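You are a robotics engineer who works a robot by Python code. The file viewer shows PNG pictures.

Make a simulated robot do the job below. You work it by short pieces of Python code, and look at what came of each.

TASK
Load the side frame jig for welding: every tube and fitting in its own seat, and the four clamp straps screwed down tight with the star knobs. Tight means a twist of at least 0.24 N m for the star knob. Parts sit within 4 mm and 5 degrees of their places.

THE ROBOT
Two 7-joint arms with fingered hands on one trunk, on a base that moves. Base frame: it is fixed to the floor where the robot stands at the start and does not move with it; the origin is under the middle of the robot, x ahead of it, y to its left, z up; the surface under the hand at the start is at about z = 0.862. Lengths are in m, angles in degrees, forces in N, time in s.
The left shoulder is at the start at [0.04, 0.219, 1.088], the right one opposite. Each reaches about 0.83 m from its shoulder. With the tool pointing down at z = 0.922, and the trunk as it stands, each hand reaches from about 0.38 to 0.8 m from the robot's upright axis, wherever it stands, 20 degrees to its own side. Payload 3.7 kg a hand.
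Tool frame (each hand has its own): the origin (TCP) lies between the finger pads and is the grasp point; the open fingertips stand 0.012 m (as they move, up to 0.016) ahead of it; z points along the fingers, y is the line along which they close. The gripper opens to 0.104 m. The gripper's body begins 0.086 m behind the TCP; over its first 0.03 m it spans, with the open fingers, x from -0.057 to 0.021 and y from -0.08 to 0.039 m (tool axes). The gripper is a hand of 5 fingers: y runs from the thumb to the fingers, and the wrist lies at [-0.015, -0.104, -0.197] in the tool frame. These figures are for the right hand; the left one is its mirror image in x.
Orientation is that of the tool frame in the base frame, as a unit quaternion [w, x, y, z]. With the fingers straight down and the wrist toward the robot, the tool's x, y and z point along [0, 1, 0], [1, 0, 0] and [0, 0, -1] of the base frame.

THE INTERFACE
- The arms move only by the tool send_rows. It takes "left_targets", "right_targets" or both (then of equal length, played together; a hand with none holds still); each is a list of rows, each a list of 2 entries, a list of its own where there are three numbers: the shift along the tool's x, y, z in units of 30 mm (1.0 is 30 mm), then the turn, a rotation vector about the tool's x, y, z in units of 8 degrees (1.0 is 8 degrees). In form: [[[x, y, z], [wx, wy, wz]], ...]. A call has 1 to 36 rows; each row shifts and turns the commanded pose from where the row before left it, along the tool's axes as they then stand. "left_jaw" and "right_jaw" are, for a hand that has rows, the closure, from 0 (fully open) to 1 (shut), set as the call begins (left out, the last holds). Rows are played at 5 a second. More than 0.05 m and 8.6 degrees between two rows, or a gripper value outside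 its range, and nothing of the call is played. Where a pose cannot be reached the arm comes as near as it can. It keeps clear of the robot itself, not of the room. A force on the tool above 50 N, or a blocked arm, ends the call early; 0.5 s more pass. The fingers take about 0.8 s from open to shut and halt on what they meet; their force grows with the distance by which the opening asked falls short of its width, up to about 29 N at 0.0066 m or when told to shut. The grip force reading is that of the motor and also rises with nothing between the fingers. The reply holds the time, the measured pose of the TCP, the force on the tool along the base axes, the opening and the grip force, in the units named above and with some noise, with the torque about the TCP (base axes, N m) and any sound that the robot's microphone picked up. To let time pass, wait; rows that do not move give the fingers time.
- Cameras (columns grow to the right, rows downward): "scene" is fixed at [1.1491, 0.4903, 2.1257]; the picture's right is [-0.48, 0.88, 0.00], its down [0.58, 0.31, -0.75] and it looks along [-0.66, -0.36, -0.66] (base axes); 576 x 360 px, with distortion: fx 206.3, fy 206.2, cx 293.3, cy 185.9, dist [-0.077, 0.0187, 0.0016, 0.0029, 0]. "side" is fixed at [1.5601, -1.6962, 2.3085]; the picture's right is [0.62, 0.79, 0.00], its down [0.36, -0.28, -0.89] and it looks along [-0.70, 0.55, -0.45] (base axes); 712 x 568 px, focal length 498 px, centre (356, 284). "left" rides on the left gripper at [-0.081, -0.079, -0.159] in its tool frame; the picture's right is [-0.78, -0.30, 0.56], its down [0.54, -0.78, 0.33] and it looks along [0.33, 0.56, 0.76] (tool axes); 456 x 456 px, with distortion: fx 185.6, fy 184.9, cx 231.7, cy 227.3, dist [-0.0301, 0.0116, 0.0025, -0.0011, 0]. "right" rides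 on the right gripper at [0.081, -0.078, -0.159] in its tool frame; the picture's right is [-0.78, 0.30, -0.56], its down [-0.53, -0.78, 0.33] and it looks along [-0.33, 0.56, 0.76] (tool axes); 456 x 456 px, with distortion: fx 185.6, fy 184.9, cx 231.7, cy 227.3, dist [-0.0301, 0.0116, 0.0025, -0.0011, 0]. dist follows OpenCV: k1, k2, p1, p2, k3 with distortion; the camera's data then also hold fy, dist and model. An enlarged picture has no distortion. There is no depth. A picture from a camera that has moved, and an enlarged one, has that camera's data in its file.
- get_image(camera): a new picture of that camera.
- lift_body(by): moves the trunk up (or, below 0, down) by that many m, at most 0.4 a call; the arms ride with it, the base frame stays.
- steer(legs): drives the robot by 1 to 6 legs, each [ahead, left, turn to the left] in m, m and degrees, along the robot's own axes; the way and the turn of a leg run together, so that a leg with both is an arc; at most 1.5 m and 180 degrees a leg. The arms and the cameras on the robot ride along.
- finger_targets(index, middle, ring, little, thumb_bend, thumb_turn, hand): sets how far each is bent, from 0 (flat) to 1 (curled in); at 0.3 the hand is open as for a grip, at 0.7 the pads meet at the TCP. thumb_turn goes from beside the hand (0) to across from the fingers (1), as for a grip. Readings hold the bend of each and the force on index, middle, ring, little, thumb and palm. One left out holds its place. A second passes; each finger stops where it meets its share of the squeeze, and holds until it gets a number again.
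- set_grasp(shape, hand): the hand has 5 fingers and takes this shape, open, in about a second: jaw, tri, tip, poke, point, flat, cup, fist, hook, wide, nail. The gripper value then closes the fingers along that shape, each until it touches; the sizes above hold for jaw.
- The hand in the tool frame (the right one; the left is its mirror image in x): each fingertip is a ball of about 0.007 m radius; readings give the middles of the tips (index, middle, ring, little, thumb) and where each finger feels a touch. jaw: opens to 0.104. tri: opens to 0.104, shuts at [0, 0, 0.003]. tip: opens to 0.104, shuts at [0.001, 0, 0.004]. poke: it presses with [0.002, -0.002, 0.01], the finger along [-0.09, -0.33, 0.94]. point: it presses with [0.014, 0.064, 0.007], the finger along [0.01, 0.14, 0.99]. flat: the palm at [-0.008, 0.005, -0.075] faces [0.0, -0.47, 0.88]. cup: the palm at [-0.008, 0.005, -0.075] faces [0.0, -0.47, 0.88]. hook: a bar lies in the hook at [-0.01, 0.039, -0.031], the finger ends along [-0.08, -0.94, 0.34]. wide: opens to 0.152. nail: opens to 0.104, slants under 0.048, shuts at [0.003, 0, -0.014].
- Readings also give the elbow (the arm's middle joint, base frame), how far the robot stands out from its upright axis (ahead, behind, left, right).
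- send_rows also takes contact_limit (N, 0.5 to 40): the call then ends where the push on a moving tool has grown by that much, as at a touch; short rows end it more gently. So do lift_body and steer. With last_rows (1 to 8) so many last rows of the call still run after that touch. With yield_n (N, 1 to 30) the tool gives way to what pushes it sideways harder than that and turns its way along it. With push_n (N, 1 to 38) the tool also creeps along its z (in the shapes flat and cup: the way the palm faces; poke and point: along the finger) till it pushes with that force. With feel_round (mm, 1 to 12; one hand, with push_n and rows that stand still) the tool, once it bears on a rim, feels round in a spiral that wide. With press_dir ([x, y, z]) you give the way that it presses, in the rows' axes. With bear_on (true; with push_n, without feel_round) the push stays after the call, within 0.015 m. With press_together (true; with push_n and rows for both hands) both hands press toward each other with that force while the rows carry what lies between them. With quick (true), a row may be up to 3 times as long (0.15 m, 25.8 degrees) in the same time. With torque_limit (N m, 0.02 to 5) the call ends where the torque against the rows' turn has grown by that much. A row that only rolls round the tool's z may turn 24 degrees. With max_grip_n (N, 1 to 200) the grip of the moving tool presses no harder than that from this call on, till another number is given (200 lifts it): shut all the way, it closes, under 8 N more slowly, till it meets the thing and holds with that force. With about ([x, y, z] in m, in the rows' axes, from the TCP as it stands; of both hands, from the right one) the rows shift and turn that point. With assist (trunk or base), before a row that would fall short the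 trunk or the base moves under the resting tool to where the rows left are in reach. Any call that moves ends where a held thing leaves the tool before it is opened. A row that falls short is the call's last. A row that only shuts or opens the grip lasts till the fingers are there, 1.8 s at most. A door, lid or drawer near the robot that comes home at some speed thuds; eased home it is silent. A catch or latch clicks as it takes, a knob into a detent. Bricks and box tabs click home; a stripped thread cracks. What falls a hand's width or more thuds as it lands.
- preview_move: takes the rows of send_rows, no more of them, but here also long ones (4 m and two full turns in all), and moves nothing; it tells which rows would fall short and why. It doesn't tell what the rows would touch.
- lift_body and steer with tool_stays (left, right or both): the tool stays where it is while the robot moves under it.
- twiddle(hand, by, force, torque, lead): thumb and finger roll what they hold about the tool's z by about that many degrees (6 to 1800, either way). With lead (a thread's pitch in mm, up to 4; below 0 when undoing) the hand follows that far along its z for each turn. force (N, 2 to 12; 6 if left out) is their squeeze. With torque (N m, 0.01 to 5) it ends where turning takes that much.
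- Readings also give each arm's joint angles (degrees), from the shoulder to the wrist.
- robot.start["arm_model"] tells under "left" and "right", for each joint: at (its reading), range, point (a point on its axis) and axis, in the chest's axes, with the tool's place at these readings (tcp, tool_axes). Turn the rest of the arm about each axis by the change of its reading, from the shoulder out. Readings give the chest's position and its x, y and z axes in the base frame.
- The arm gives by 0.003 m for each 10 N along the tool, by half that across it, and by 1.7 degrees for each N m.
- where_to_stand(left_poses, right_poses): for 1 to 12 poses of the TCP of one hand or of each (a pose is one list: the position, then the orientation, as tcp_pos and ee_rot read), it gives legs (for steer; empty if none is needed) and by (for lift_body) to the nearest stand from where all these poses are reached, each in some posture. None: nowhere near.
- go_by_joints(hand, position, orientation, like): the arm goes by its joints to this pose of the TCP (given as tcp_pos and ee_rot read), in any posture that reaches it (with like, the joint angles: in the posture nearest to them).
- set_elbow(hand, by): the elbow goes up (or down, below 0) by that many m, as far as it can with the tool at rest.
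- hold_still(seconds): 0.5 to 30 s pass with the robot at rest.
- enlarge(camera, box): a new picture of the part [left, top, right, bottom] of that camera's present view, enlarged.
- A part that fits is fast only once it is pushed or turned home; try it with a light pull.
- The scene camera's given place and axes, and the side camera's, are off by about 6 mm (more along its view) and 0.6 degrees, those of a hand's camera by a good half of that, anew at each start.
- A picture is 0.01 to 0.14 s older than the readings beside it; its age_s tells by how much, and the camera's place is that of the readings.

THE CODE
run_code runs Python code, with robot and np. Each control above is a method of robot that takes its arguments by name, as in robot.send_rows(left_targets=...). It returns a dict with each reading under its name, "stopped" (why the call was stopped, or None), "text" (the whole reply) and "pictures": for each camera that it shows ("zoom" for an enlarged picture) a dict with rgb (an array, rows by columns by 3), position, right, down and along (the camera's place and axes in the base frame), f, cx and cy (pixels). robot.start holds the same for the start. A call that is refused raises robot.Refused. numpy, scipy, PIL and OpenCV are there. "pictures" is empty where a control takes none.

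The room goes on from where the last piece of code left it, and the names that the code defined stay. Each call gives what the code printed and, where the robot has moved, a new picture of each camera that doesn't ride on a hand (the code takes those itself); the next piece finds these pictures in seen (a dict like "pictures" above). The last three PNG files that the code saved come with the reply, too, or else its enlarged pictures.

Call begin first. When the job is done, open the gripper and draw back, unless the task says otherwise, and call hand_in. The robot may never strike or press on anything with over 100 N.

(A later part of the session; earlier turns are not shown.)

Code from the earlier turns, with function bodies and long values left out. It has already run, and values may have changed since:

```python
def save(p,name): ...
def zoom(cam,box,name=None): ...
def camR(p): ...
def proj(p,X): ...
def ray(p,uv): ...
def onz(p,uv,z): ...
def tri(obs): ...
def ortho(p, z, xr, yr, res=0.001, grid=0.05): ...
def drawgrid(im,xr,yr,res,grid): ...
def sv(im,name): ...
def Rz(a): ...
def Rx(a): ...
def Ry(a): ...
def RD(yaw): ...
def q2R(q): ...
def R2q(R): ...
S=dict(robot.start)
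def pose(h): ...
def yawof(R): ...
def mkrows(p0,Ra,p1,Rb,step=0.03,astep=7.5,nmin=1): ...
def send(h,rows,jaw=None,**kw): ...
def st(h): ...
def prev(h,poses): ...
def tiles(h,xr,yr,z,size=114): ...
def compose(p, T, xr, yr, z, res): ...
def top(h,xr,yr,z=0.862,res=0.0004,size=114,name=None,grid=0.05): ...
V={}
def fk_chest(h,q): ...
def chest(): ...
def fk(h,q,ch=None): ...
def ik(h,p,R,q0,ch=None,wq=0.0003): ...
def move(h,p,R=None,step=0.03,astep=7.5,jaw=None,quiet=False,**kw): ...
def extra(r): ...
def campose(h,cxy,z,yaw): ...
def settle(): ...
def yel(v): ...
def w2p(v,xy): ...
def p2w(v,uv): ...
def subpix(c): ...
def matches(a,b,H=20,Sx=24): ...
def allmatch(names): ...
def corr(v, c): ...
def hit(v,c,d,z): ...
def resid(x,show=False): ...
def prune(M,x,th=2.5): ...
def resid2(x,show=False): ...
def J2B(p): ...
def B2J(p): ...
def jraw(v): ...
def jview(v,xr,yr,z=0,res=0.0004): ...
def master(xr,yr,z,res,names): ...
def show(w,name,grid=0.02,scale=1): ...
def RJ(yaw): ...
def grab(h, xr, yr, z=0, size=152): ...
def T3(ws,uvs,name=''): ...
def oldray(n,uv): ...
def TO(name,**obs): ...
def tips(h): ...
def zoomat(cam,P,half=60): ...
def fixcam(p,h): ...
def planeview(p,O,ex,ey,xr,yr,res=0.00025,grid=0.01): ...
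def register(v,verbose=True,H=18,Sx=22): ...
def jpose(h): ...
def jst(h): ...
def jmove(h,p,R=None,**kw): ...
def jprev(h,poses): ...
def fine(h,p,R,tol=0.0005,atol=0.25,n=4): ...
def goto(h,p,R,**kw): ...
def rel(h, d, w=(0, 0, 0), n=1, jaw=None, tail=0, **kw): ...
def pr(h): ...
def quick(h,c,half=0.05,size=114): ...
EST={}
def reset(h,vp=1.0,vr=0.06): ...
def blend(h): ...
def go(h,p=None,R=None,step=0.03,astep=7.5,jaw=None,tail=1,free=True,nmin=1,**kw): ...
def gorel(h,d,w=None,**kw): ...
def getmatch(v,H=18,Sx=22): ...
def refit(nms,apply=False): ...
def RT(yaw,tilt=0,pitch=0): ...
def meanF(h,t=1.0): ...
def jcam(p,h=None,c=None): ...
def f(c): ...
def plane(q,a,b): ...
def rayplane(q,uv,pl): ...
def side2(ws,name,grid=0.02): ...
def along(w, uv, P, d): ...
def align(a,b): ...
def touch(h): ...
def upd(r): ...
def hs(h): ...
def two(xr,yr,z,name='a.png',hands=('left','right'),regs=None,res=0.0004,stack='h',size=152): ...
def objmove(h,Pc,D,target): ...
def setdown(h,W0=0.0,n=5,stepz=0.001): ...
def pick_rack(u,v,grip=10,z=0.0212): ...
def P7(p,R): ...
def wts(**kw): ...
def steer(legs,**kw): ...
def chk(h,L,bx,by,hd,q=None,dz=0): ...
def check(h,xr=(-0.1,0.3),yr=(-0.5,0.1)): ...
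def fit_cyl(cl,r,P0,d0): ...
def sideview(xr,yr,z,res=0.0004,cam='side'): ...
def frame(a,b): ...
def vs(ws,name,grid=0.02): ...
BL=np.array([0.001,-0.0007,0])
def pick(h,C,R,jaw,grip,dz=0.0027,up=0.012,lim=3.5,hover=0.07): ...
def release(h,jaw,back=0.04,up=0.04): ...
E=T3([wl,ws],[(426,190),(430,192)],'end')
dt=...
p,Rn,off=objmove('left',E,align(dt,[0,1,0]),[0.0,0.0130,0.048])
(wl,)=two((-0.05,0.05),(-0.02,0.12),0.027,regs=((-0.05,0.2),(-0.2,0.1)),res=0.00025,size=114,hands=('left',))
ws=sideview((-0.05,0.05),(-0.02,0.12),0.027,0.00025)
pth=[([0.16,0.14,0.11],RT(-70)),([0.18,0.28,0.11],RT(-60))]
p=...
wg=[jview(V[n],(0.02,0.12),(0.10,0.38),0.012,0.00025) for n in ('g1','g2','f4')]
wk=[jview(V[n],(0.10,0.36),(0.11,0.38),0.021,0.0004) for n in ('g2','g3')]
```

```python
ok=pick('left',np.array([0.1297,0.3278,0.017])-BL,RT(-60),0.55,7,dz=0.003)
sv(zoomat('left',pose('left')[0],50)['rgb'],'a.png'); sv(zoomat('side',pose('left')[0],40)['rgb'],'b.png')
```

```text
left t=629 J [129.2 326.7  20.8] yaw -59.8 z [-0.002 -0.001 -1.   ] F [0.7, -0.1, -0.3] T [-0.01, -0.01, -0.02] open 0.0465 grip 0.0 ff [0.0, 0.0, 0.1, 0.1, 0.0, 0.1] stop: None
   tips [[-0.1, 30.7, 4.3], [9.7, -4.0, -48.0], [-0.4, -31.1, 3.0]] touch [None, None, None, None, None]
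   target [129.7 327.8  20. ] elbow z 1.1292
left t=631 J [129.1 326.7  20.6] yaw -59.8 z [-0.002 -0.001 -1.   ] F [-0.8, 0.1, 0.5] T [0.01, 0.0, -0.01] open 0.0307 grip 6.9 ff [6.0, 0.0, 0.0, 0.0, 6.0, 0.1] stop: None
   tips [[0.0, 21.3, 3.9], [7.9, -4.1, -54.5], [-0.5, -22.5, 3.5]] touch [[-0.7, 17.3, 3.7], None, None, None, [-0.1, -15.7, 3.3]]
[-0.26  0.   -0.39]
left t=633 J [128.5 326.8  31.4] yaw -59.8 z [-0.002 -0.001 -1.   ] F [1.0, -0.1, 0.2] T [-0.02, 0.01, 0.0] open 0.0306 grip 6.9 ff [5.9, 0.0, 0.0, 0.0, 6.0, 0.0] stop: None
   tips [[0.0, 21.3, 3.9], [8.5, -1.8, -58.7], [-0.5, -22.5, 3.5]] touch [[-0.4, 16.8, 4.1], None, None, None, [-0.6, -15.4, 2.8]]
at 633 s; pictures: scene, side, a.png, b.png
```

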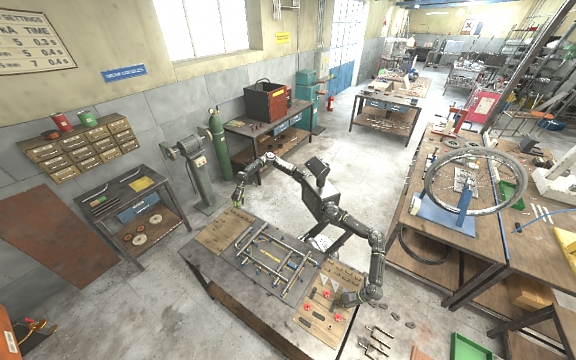

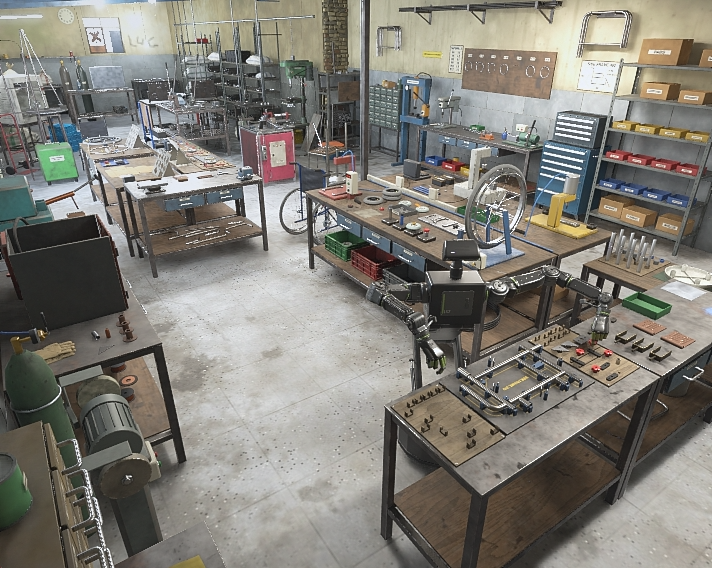

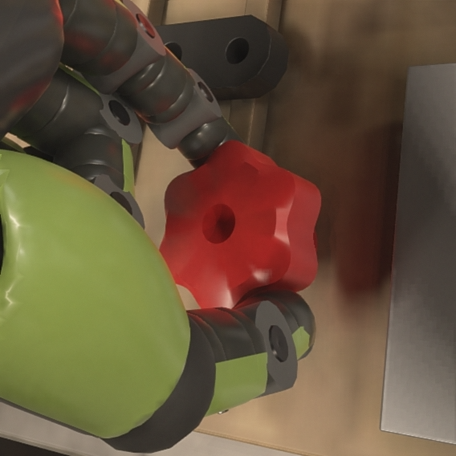

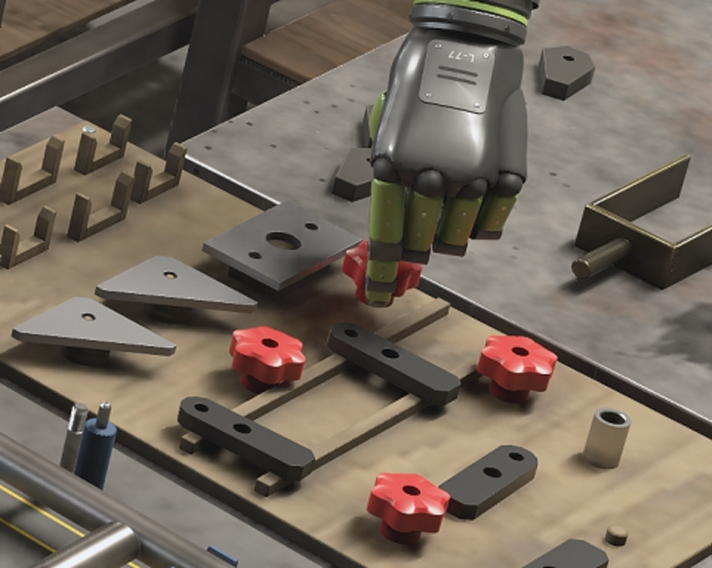

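```python
gorel('left',[0,0,0.075],step=0.02,tail=0); go('left',[0.235,0.062,0.10],RT(-60)); go('left',[0.235,0.062,0.04],step=0.012)
gorel('left',[0,0,-0.02],step=0.002,contact_limit=2,free=False); hs('left'); print(EST['left']['p'])
release('left',0.55)
upd(robot.set_grasp(shape='tri',hand='left'))
pth=[([0.072,0.325,0.1],RT(0)),([0.072,0.325,0.016],RT(0)),([0.072,0.325,0.1],RT(0)),([0.09,-0.0525,0.11],RT(0)),([0.09,-0.0525,0.03],RT(0))]; print(jprev('left',pth))
go('left',[0.072,0.325,0.10],RT(0),jaw=0.38); go('left',[0.072,0.325,0.055],RT(0),step=0.012); hs('left'); print(S['left_elbow'])
v=grab('left',(0.02,0.12),(0.26,0.38),0.015,size=114); show(jview(v,(0.02,0.12),(0.26,0.38),0.015,0.00025),'a.png')
```

```text
NOTE: stopped in row 11 (left hand): the force on the tool changed by as much as was asked; the commanded pose now lies on the row's line, as far along as the tool got
left t=641 J [234.3  61.3  22.7] yaw -59.9 z [ 0.003  0.003 -1.   ] F [0.6, 0.1, 1.3] T [-0.04, 0.0, 0.0] open 0.0314 grip 6.9 ff [6.2, 0.1, 0.0, 0.0, 6.2, 0.1] stop: stopped in row 11 (left hand): the force on the tool changed by as much as was asked; the commanded pose now lies on the row's line, as far along as the tool got
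   tips [[0.0, 21.3, 3.9], [8.5, -1.8, -58.7], [-0.5, -22.5, 3.5]] touch [[-0.1, 16.6, 3.8], None, None, None, [0.6, -16.0, 3.0]]
[0.2343 0.062  0.0227]
left t=643 J [233.3  60.9  20.5] yaw -59.9 z [ 0.003  0.003 -1.   ] F [0.4, 0.2, 0.0] T [0.0, 0.03, 0.01] open 0.0481 grip 0.1 ff [0.1, 0.0, 0.0, 0.0, 0.0, 0.0] stop: None
   tips [[0.3, 30.1, 4.0], [7.8, -4.5, -47.9], [1.6, -31.3, 2.8]] touch [None, None, None, None, None]
every row is in reach
left t=651 J [ 70.9 325.7  55.4] yaw 0.0 z [ 0.007  0.002 -1.   ] F [0.3, 0.5, -0.1] T [0.0, -0.03, 0.0] open 0.0656 grip 0.2 ff [0.1, 0.0, 0.0, 0.1, 0.0, 0.1] stop: None
   tips [[-7.5, 38.8, 4.3], [9.5, 39.4, 3.9], [0.5, -39.7, 2.7]] touch [None, None, None, None, None]
[0.1894, 0.5725, 1.2112]
at 651 s; pictures: scene, side, a.png
```

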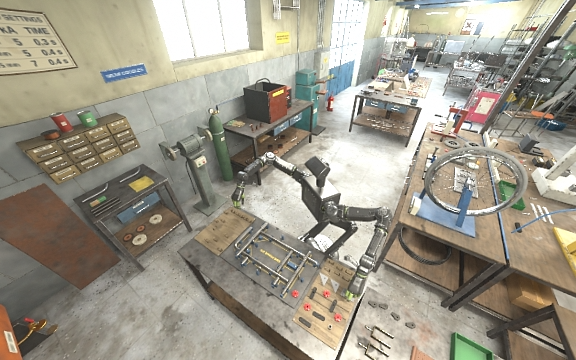

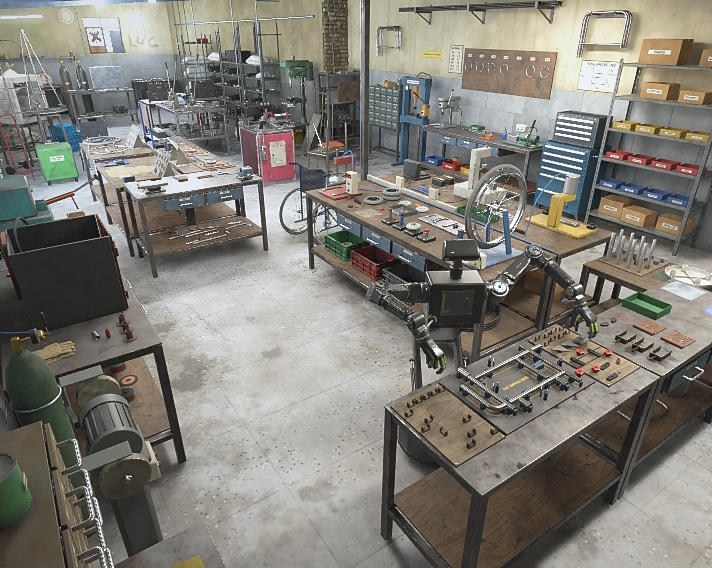

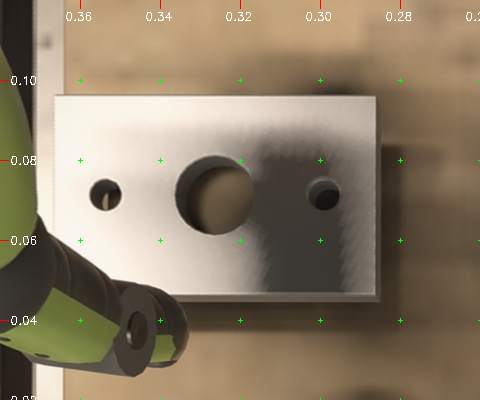

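```python
go('left',[0.0715,0.326,0.025],RT(0),step=0.008,contact_limit=3)
go('left',[0.0715,0.326,0.003],RT(0),step=0.0015,contact_limit=2,free=False); hs('left'); print(EST['left']['p'])
```

```text
NOTE: stopped in row 11 (left hand): the force on the tool changed by as much as was asked; the commanded pose now lies on the row's line, as far along as the tool got
left t=656 J [ 71.1 328.1  10.6] yaw 0.1 z [-0.006 -0.    -1.   ] F [-0.4, 0.6, 2.0] T [-0.01, -0.07, -0.02] open 0.0655 grip 0.1 ff [0.2, 0.8, 0.0, 0.0, 0.0, 0.0] stop: stopped in row 11 (left hand): the force on the tool changed by as much as was asked; the commanded pose now lies on the row's line, as far along as the tool got
   tips [[-7.5, 38.8, 4.3], [9.5, 39.4, 3.9], [0.5, -39.7, 2.7]] touch [None, [13.0, 38.5, 11.4], None, None, None]
[0.0716 0.3262 0.0106]
at 656 s; pictures: scene, side
```

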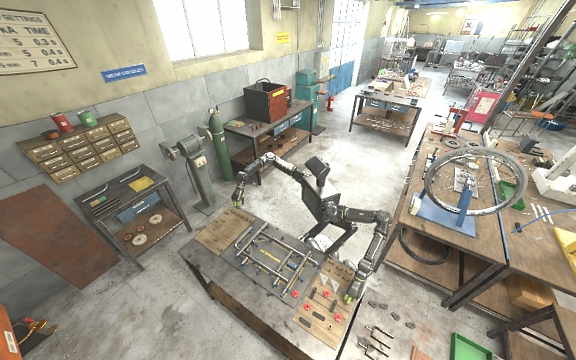

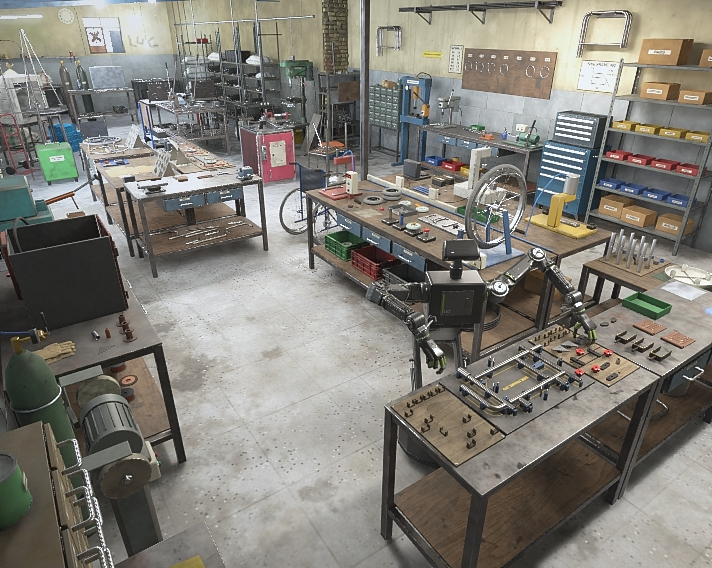

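```python
go('left',[0.0715,0.3258,0.018],RT(0),step=0.004); hs('left')
go('left',jaw=1,tail=3,max_grip_n=9); hs('left')
gorel('left',[0,0,0.012],step=0.003,free=False); print(meanF('left',1)); hs('left')
sv(zoomat('left',pose('left')[0],70)['rgb'],'a.png'); sv(zoomat('side',pose('left')[0],40)['rgb'],'b.png')
```

```text
left t=656 J [ 72.2 326.7  18.9] yaw 0.2 z [-0.008 -0.    -1.   ] F [-0.6, -0.9, 0.2] T [0.0, 0.0, 0.02] open 0.0656 grip 0.1 ff [0.1, 0.1, 0.0, 0.0, 0.0, 0.0] stop: None
   tips [[-7.5, 38.8, 4.3], [9.0, 39.7, 5.5], [0.5, -39.7, 2.7]] touch [None, None, None, None, None]
left t=659 J [ 72.3 326.8  18.5] yaw 0.1 z [-0.004  0.001 -1.   ] F [0.6, -1.4, -0.2] T [0.0, 0.02, -0.01] open 0.0444 grip 8.7 ff [4.5, 4.5, 0.1, 0.1, 9.1, 0.0] stop: None
   tips [[-8.5, 28.1, 3.8], [8.3, 28.1, 4.3], [-0.3, -32.1, 2.3]] touch [[-8.2, 23.1, 4.3], [8.2, 23.1, 4.3], None, None, [-1.0, -26.7, 2.6]]
[ 0.06 -0.01 -1.75]
left t=661 J [ 70.9 326.4  29.6] yaw 0.1 z [-0.004  0.001 -1.   ] F [0.3, -1.3, -1.6] T [-0.02, 0.0, -0.01] open 0.0441 grip 8.8 ff [4.5, 4.4, 0.0, 0.0, 9.0, 0.0] stop: None
   tips [[-8.5, 28.1, 3.8], [8.6, 28.4, 4.1], [-0.3, -32.1, 2.3]] touch [[-7.6, 23.2, 3.9], [9.3, 23.2, 3.7], None, None, [0.2, -27.1, 3.0]]
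at 661 s; pictures: scene, side, a.png, b.png
```

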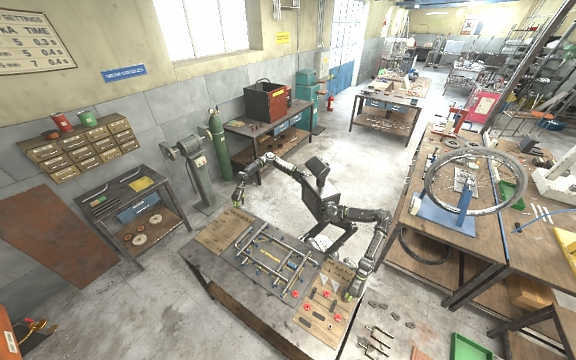

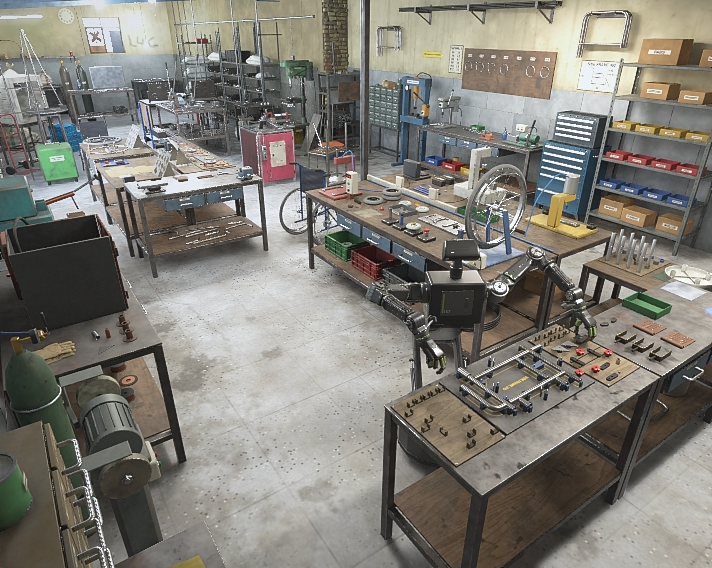

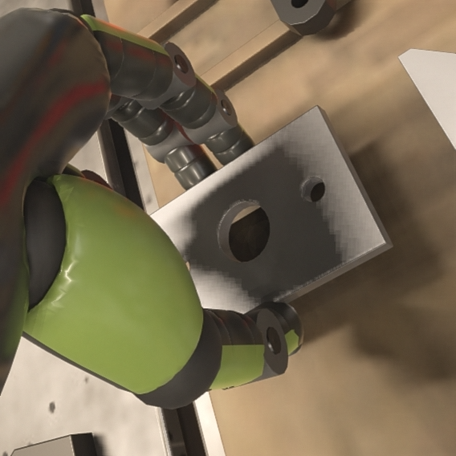

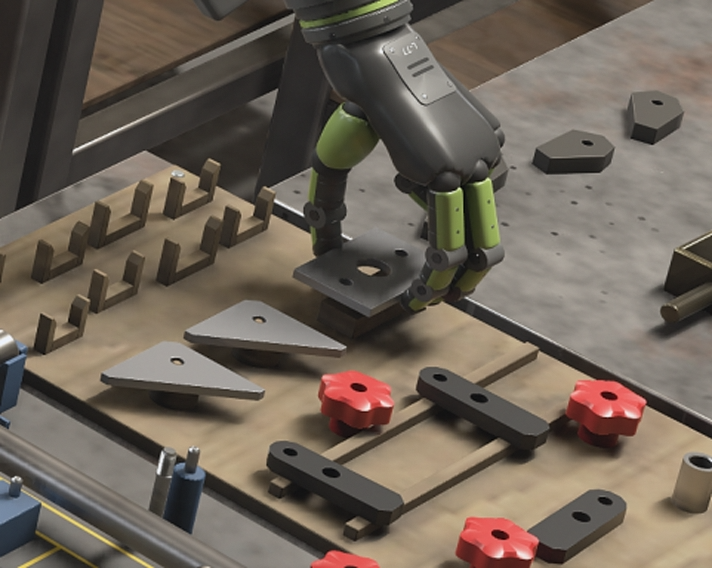

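```python
gorel('left',[0,0,0.075],step=0.02,tail=0)
go('left',np.array([0.09,-0.0525,0.11])+BL,RT(0),step=0.025); go('left',np.array([0.091,-0.0525,0.054])+BL,step=0.008); hs('left'); print(S['left_elbow'],S['right_joint angles'],S['right_elbow'])
r=upd(robot.set_elbow(hand='right',by=-0.15)); print(extra(r),S['right_joint angles'],S['right_elbow']); reset('right')
for p,R in (([0.0,-0.36,0.15],RT(60)),([0.02,-0.33,0.15],RT(80)),([-0.02,-0.35,0.15],RT(70,10))): print(jprev('right',[(p,R)]))
```

```text
left t=669 J [ 91.4 -53.9  53.3] yaw 0.1 z [ 0.003  0.    -1.   ] F [-0.4, 0.3, -1.8] T [0.02, 0.0, 0.03] open 0.044 grip 9.3 ff [4.6, 4.2, 0.0, 0.1, 9.0, 0.0] stop: None
   tips [[-8.5, 28.1, 3.8], [8.3, 28.2, 4.4], [-0.8, -32.2, 3.0]] touch [[-7.6, 23.3, 3.6], [9.4, 22.5, 4.2], None, None, [-1.1, -25.8, 2.9]]
[0.422, 0.4372, 1.2572] [-58.5, 136.9, 62.4, 81.4, 120.0, -52.2, -12.0] [0.0056, -0.3694, 1.2062]
right hand out of reach, approached as far as the arm can: row 1 [-66.2, 134.8, 75.0, 81.4, 111.1, -57.9, -8.6] [0.0032, -0.3779, 1.1753]
right hand would fall short: row 2 (row 2: joint 1, 2 at its end (1 is at the shoulder); short by 0.1 m and 21.0 degrees; another posture of the arm reaches the last pose; with assist the robot looks for a place from which the rows are in reach)
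right hand would fall short: row 2, 3 (row 2: joint 1, 2 at its end (1 is at the shoulder); short by 0.061 m and 16.0 degrees; another posture of the arm reaches the last pose; with assist the robot looks for a place from which the rows are in reach)
right hand would fall short: row 3 (row 3: joint 1, 2 at its end (1 is at the shoulder); short by 0.07 m and 16.0 degrees; another posture of the arm reaches the last pose; with assist the robot looks for a place from which the rows are in reach)
at 670 s; pictures: scene, side
```

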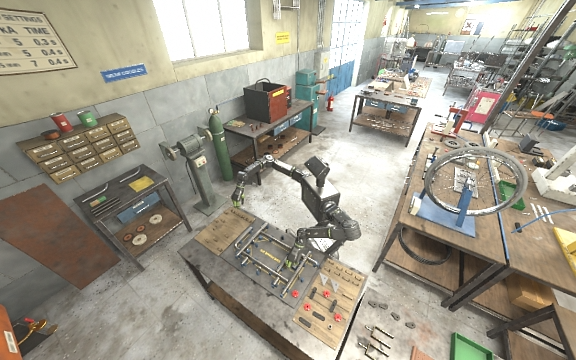

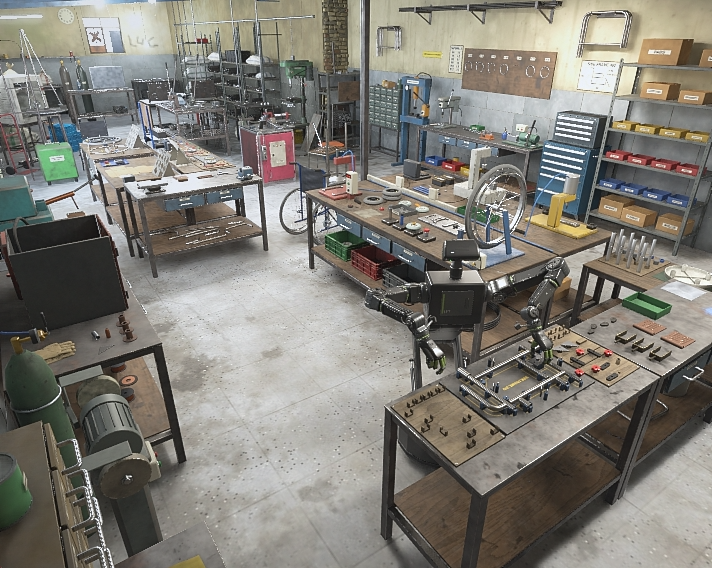

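```python
(wl,)=two((0.04,0.14),(-0.12,0.02),0.052,regs=((-0.02,0.22),(-0.3,0.05)),res=0.0002,size=100,hands=('left',))
ws=sideview((0.04,0.14),(-0.12,0.02),0.052,0.0002); side2([wl,ws],'a.png',0.01)
```

```text
register n=42 apparent-true mm [-0.55  0.24] rms after 0.03 dc [ 0.22 -0.48  0.66  0.02  0.03 -0.04]
[array([ 0.014 , -0.1336,  0.213 ])]
at 670 s; pictures: a.png
```

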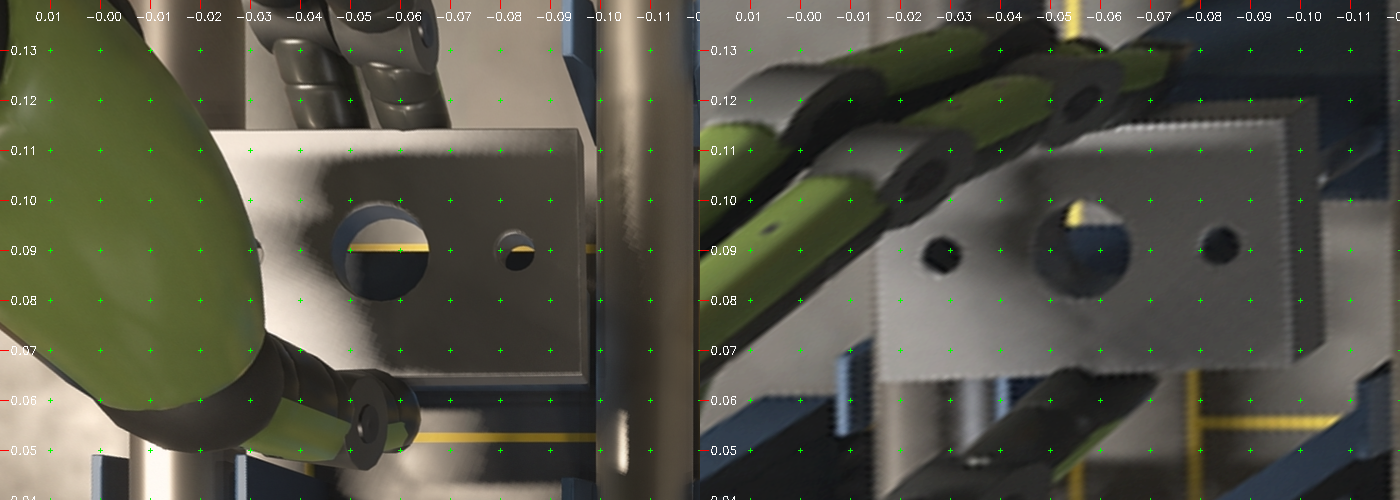

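```python
Hc=T3([wl,ws],[(380,251),(382,248)],'centre'); Hr=T3([wl,ws],[(514,250),(519,244)],'right'); T3([wl,ws],[(578,129),(584,118)],'c far'); T3([wl,ws],[(581,373),(592,365)],'c near')
d=np.array([0.090,-0.0525,0.046])-Hc; print(d)
gorel('left',d,step=0.003,free=False); hs('left')
(wl,)=two((0.04,0.14),(-0.12,0.02),0.046,regs=((-0.02,0.22),(-0.3,0.05)),res=0.0002,size=100,hands=('left',))
ws=sideview((0.04,0.14),(-0.12,0.02),0.046,0.0002); side2([wl,ws],'a.png',0.01)
```

```text
centre     [ 90.  -55.8  51.5] res [0. 0.]
right      [ 90.4 -82.5  51. ] res [0. 0.]
c far      [115.2 -95.1  50.5] res [0.1 0.1]
c near     [ 65.7 -96.   50.3] res [0.3 0.3]
[-0.      0.0033 -0.0055]
left t=671 J [ 92.8 -50.   47.9] yaw 0.1 z [ 0.003  0.    -1.   ] F [-0.2, 0.2, -1.9] T [0.0, 0.0, 0.01] open 0.0444 grip 8.7 ff [4.5, 4.4, 0.1, 0.0, 9.0, 0.0] stop: None
   tips [[-8.5, 28.1, 3.8], [8.3, 28.2, 4.4], [-0.8, -32.2, 3.0]] touch [[-8.5, 23.4, 3.9], [9.6, 22.7, 4.3], None, None, [-0.9, -26.6, 2.8]]
register n=40 apparent-true mm [ 0.29 -0.08] rms after 0.04 dc [-0.07  0.26  0.11 -0.02  0.06 -0.03]
[array([ 0.0144, -0.1296,  0.2074])]
at 671 s; pictures: scene, side, a.png
```

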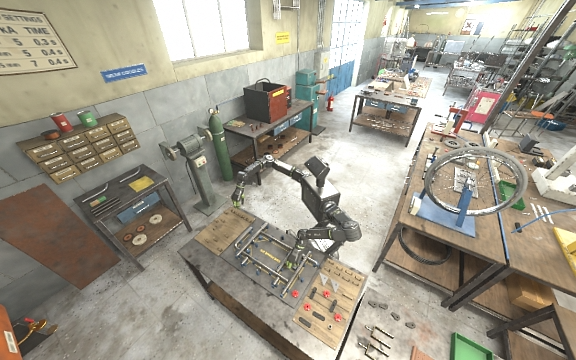

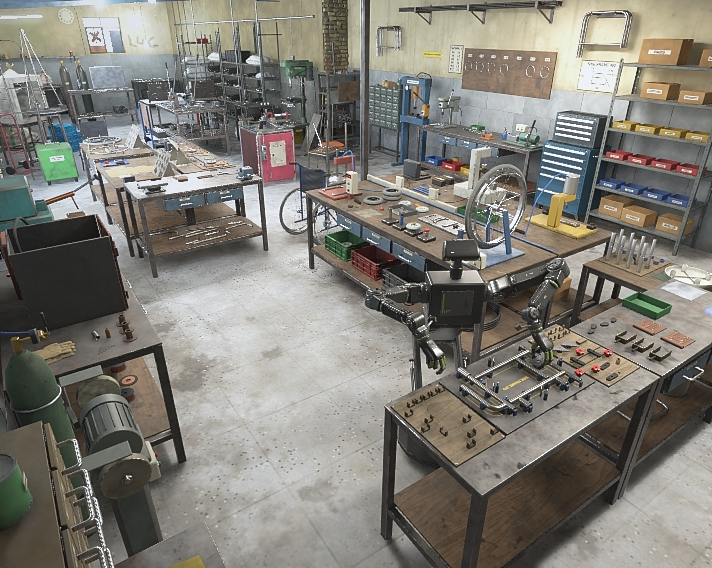

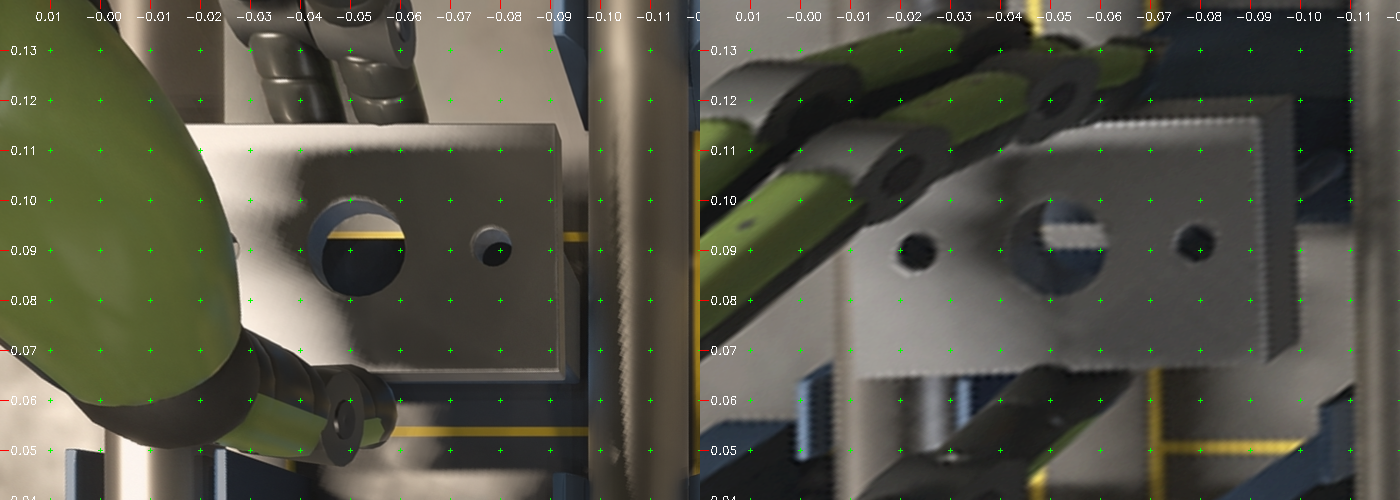

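```python
gorel('left',[-0.0004,-0.0007,-0.003],step=0.003,free=False,tail=0)
ok=gorel('left',[0,0,-0.017],step=0.0015,contact_limit=3,free=False); hs('left'); print(meanF('left',0.5))
(wl,)=two((0.04,0.14),(-0.12,0.02),0.030,regs=((-0.02,0.22),(-0.3,0.05)),res=0.0002,size=100,hands=('left',))
ws=sideview((0.04,0.14),(-0.12,0.02),0.030,0.0002); side2([wl,ws],'a.png',0.01)
```

```text
NOTE: stopped in row 12 (left hand): the force on the tool changed by as much as was asked; the commanded pose now lies on the row's line, as far along as the tool got
left t=674 J [ 92.5 -50.2  32.5] yaw 0.0 z [ 0.001 -0.001 -1.   ] F [0.6, 0.8, -0.7] T [0.0, -0.01, -0.01] open 0.044 grip 8.8 ff [4.7, 4.7, 0.0, 0.0, 8.8, 0.0] stop: stopped in row 12 (left hand): the force on the tool changed by as much as was asked; the commanded pose now lies on the row's line, as far along as the tool got
   tips [[-8.5, 28.1, 3.8], [8.3, 28.2, 4.4], [-0.8, -32.2, 3.0]] touch [[-8.1, 22.3, 4.1], [9.3, 22.2, 3.2], None, None, [-0.9, -26.8, 2.9]]
[-0.18  0.39 -1.28]
register n=40 apparent-true mm [ 1.06 -0.13] rms after 0.03 dc [ 0.65  0.38 -0.98 -0.09 -0.16  0.1 ]
[array([ 0.0149, -0.1317,  0.1914])]
at 675 s; pictures: scene, side, a.png
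```

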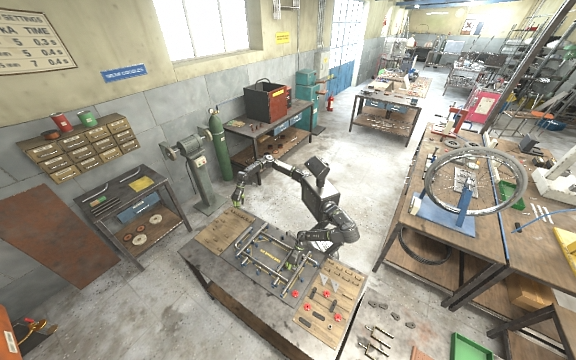

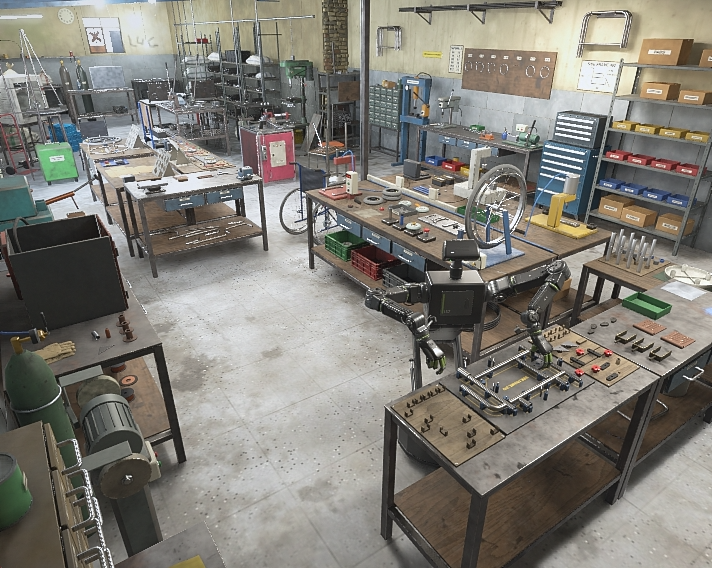

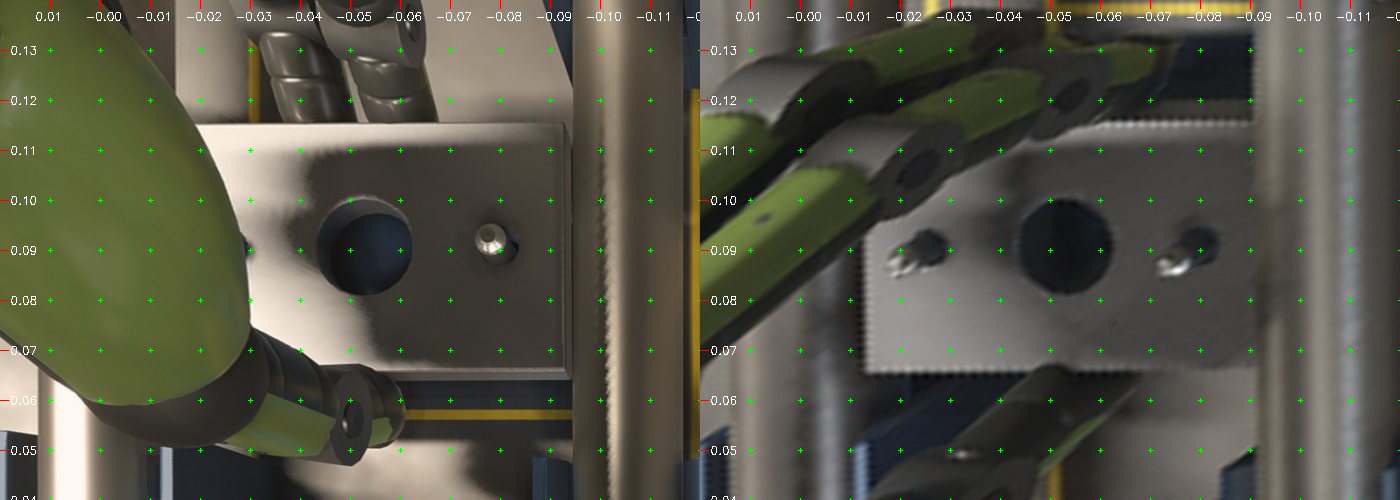

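```python
setdown('left',0.3); release('left',0.42)
(w,)=two((0.04,0.14),(-0.12,0.02),0.0295,regs=((-0.02,0.22),(-0.3,0.05)),res=0.0002,size=100,hands=('left',),name='b.png'); wplate=w
print(jprev('left',[([0.2807,0.306,0.11],RT(-60)),([0.2807,0.306,0.02],RT(-60))]))
go('left',[0.2807,0.306,0.11],RT(-60),jaw=0.70); go('left',[0.2807,0.306,0.065],step=0.012); hs('left')
V['b1']=grab('left',(0.24,0.32),(0.27,0.35),0.026,size=100)
wb=[jview(V[n],(0.24,0.32),(0.26,0.35),0.026,0.0002) for n in ('b1','g3')]+[sideview((0.24,0.32),(0.26,0.35),0.026,0.0002)]; side2(wb,'a.png',0.01)
```

```text
setdown 0 [-1.26  0.36 -0.19]
left t=677 J [ 92.3 -50.4  29.9] yaw 0.0 z [ 0.001 -0.001 -1.   ] F [0.3, 0.7, 0.4] T [-0.03, -0.03, 0.02] open 0.06 grip 0.0 ff [0.0, 0.1, 0.0, 0.0, 0.1, 0.0] stop: None
   tips [[-7.5, 37.1, 4.0], [9.3, 37.7, 4.3], [0.6, -39.1, 3.1]] touch [None, None, None, None, None]
register n=47 apparent-true mm [-1.06  0.84] rms after 0.03 dc [ 0.11 -1.03  0.21  0.09  0.02  0.05]
[array([ 0.0149, -0.1308,  0.2697])]
left hand would fall short: row 3, 4 (row 3: the arm is stretched; short by 0.027 m and 4.0 degrees; no clear posture reaches the last pose from here; it does with the base 0.071 m ahead and 0.071 to the left; it does with the tool turned by [28.0, -10.0, 0.0] degrees about the base axes; with assist the robot looks for a place from which the rows are in reach)
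NOTE: left hand out of reach, approached as far as the arm can: row 14 (row 14: the arm is stretched; short by 0.025 m and 4.0 degrees)
NOTE: left hand out of reach, approached as far as the arm can: row 2 (row 2: the arm is stretched; short by 0.012 m and 0.0 degrees)
left t=685 J [269.1 288.   99.8] yaw -56.6 z [ 0.002  0.001 -1.   ] F [-0.6, -0.2, 0.1] T [0.0, 0.0, 0.02] open 0.0325 grip 0.2 ff [0.0, 0.0, 0.1, 0.0, 0.0, 0.1] stop: None
   tips [[-8.3, 23.2, 3.7], [9.6, 22.7, 3.9], [-0.4, -24.6, 3.1]] touch [None, None, None, None, None]
at 685 s; pictures: scene, side, b.png, a.png
```

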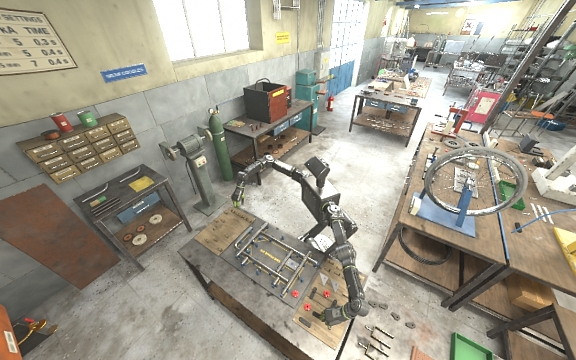

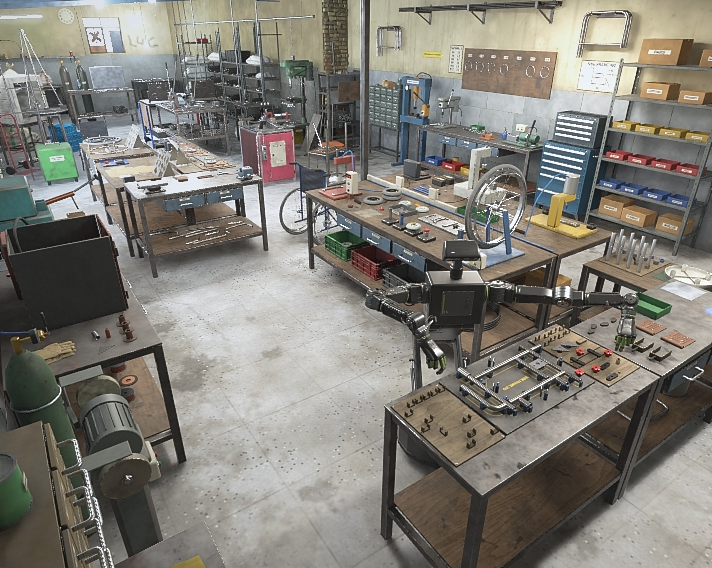

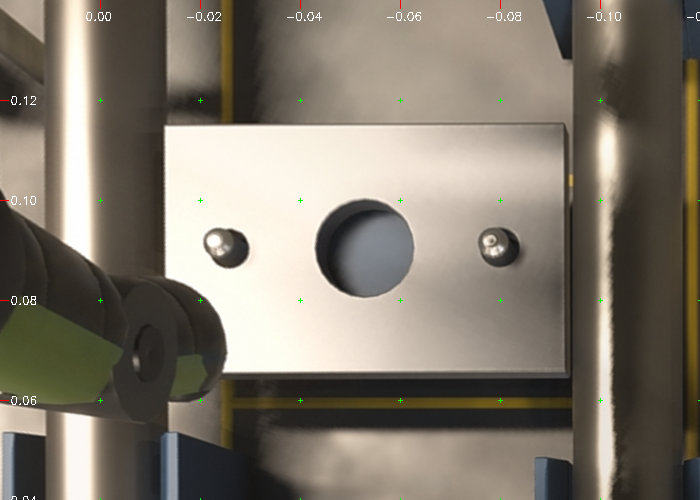

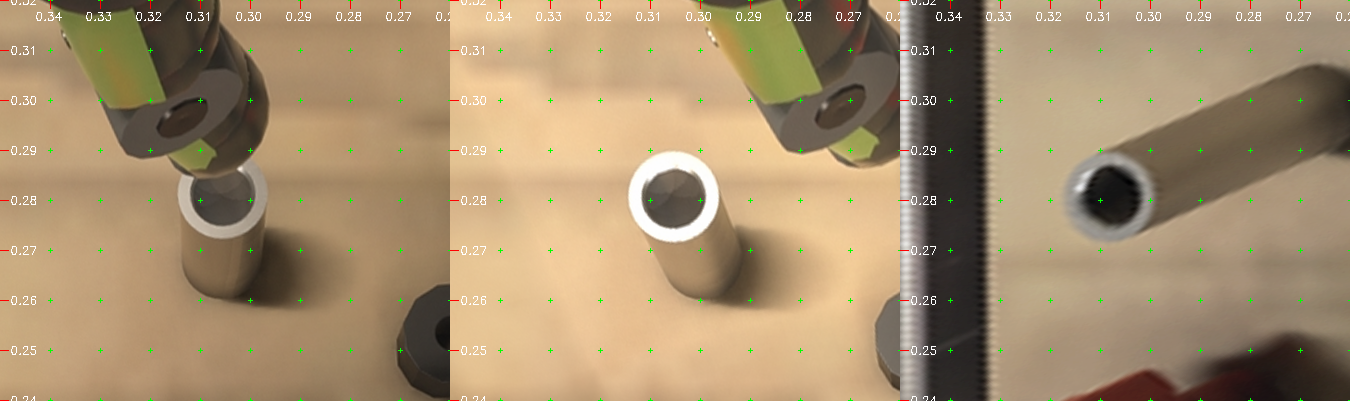

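```python
import inspect
print(S.keys())
print(jpose('left'), jpose('right'))
```

```text
dict_keys(['stopped', 'text', 'clock', 'left_tcp_pos', 'left_ee_rot', 'left_wrist_force', 'left_torque', 'left_opening', 'left_grip_force', 'left_shape', 'left_bend', 'left_finger forces', 'left_fingertips', 'left_joint angles', 'left_elbow', 'right_tcp_pos', 'right_ee_rot', 'right_wrist_force', 'right_torque', 'right_opening', 'right_grip_force', 'right_shape', 'right_bend', 'right_finger forces', 'right_fingertips', 'right_joint angles', 'right_elbow', 'trunk travel left (down, up)', 'robot x, y, heading', 'stands out', 'chest position', 'chest axes', 'pictures', 'arm_model', "right joints allow a turn about the tool's z of", "left joints allow a turn about the tool's z of", 'right hand out of reach, approached as far as the arm can', 'left_mean force', 'right_mean force', 'stopped in row 11 (right hand)', 'stopped in row 8 (right hand)', 'stopped in row 12 (right hand)', 'stopped in row 10 (right hand)', 'stopped in row 14 (right hand)', 'stopped in row 15 (left hand)', 'stopped in row 14 (left hand)', 'stopped in row 11 (left hand)', 'stopped in row 12 (left hand)', 'left hand out of reach, approached as far as the arm can'])
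(array([0.2691, 0.288 , 0.0998]), array([[ 0.835 ,  0.5503,  0.0019],
       [ 0.5503, -0.835 ,  0.0006],
       [ 0.0019,  0.0005, -1.    ]])) (array([-0.042 , -0.5997,  0.1514]), array([[-0.175 ,  0.9846,  0.0016],
       [ 0.9846,  0.175 , -0.0012],
       [-0.0015,  0.0013, -1.    ]]))
at 685 s; pictures: none, as the robot has not moved
```

```python
w=sideview((-0.1,0.4),(-0.5,0.4),0.02,res=0.0008); show(w,'a.png',grid=0.05)
p=robot.get_image(camera='left')['pictures']['left']; sv(p['rgb'],'b.png')
p=robot.get_image(camera='side')['pictures']['side']; sv(p['rgb'],'c.png')
print(S['left_joint angles'],S['right_joint angles'],S['robot x, y, heading'],S['chest position'],S['trunk travel left (down, up)'])
print(J2B([0,0,0]))
```

```text
[98.3, 67.7, -35.0, 8.7, 65.2, -97.7, -82.5] [-66.1, 134.8, 75.0, 81.3, 111.3, -58.0, -8.8] [0.0417, 0.1235, -35.1] [0.0435, 0.1258, 1.0855] [-0.325, 0.146]
[0.4786 0.2216 0.8605]
at 685 s; pictures: a.png, b.png, c.png
```

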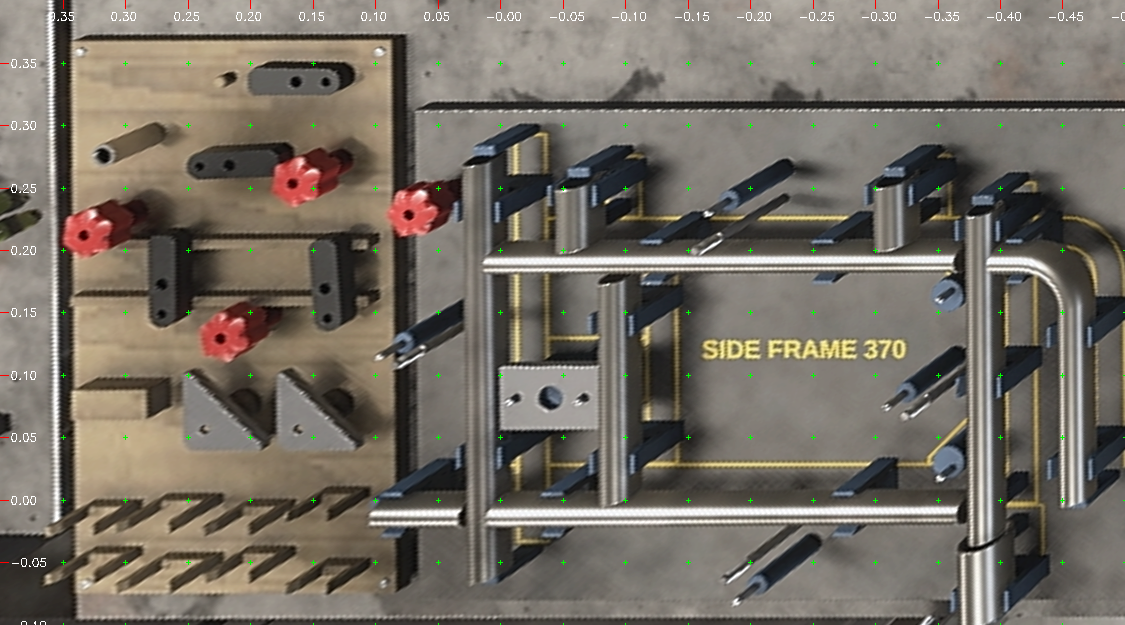

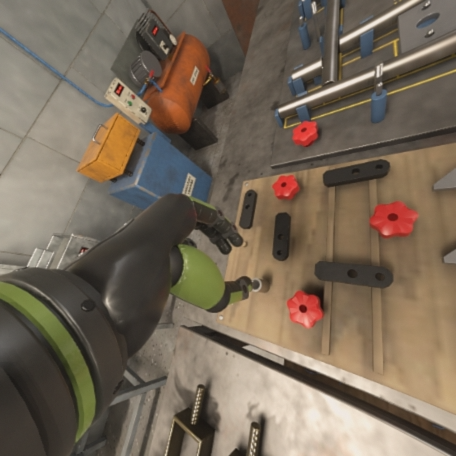

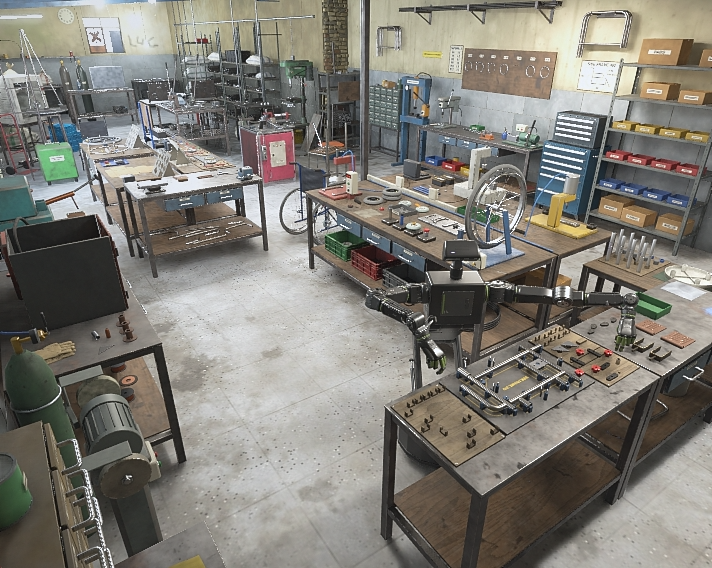

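```python
Bu=np.array([0.2807,0.3057,0.018]); Ax=np.array([0.0905,-0.0528,0.045])
for yaw in (-20,0,20):
    print(yaw, jprev('left',[(Bu+[0,0,0.07],RD(yaw)),(Bu,RD(yaw))])[:300])
for st in [(0.045,0.20,-35),(0.045,0.25,-35)]:
    print(st); chk('left',[(Bu+[0,0,0.07],RD(0)),(Bu,RD(0)),(Bu+[0,0,0.1],RD(0)),(Ax+[0,0,0.1],RD(0)),(Ax,RD(0))],*st)
```

```text
-20 every row is in reach
0 every row is in reach
20 every row is in reach
(0.045, 0.2, -35)
   [0.281 0.306 0.088] [ 67.  91. -57.  76.  77. -65.  17.] err 0.000 elbow [0.4  0.61 1.09]
   [0.281 0.306 0.018] [ 61.  92. -64.  77.  79. -52.  21.] err 0.000 elbow [0.39 0.61 1.09]
   [0.281 0.306 0.118] [ 72.  90. -54.  74.  75. -71.  16.] err 0.000 elbow [0.4  0.6  1.09]
   [ 0.09  -0.053  0.145] [  91.   56.  -67.  122.   64. -112.   85.] err 0.000 elbow [0.51 0.46 1.1 ]
   [ 0.09  -0.053  0.045] [  79.   60.  -74.  126.   52. -101.   91.] err 0.000 elbow [0.5  0.47 1.06]
(0.045, 0.25, -35)
   [0.281 0.306 0.088] [ 61.  87. -48.  81.  71. -69.  25.] err 0.000 elbow [0.41 0.65 1.08]
   [0.281 0.306 0.018] [ 53.  89. -55.  82.  72. -56.  30.] err 0.000 elbow [0.41 0.65 1.08]
   [0.281 0.306 0.118] [ 66.  85. -46.  79.  70. -75.  23.] err 0.000 elbow [0.42 0.64 1.08]
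   [ 0.09  -0.053  0.145] [  89.   46.  -66.  115.   60. -114.   86.] err 0.000 elbow [0.52 0.45 1.09]
   [ 0.09  -0.053  0.045] [  78.   49.  -72.  120.   50. -105.   91.] err 0.000 elbow [0.51 0.47 1.05]
at 685 s; pictures: scene, side
```

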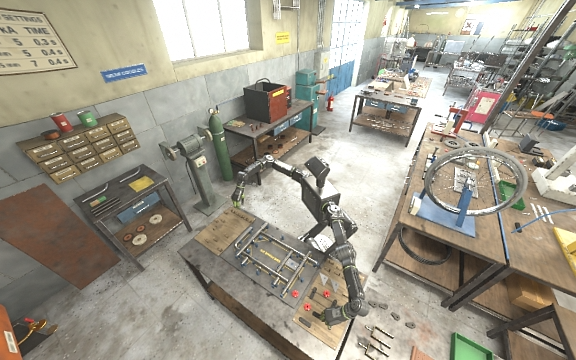

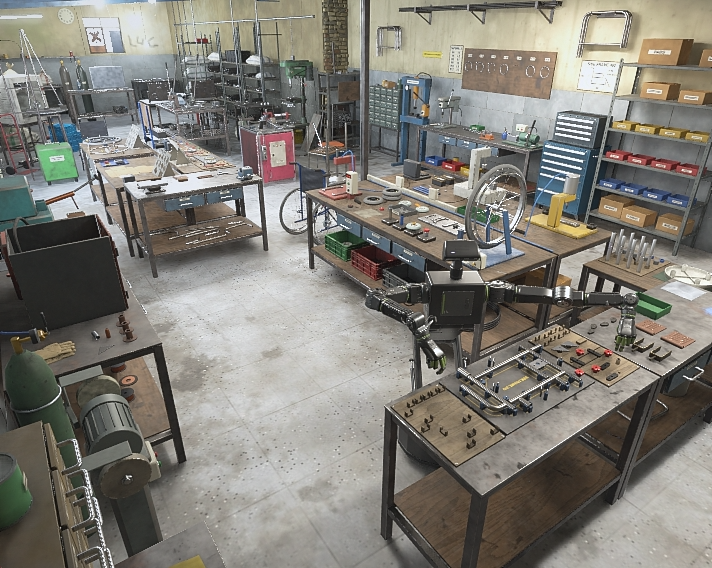

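```python
h='left'
print(go(h,Bu+[0,0,0.07],RD(0),jaw=0.65)); hs(h)
v=grab(h,(0.2,0.34),(0.25,0.36),0.0,152); v['dc']=np.zeros(6)
w1=jview(v,(0.22,0.34),(0.25,0.36),0.026,0.0002)
w2=sideview((0.22,0.34),(0.25,0.36),0.026,res=0.0002)
side2([w1,w2],'a.png',grid=0.01)
```

```text
True
left t=688 J [282.5 305.1  87.4] yaw -0.1 z [ 0.006  0.003 -1.   ] F [-0.7, 0.4, -0.8] T [0.0, -0.03, -0.02] open 0.0359 grip 0.1 ff [0.0, 0.1, 0.0, 0.1, 0.1, 0.0] stop: None
   tips [[-8.0, 25.5, 3.8], [8.5, 24.8, 3.9], [-0.2, -25.6, 3.4]] touch [None, None, None, None, None]
at 688 s; pictures: scene, side, a.png
```

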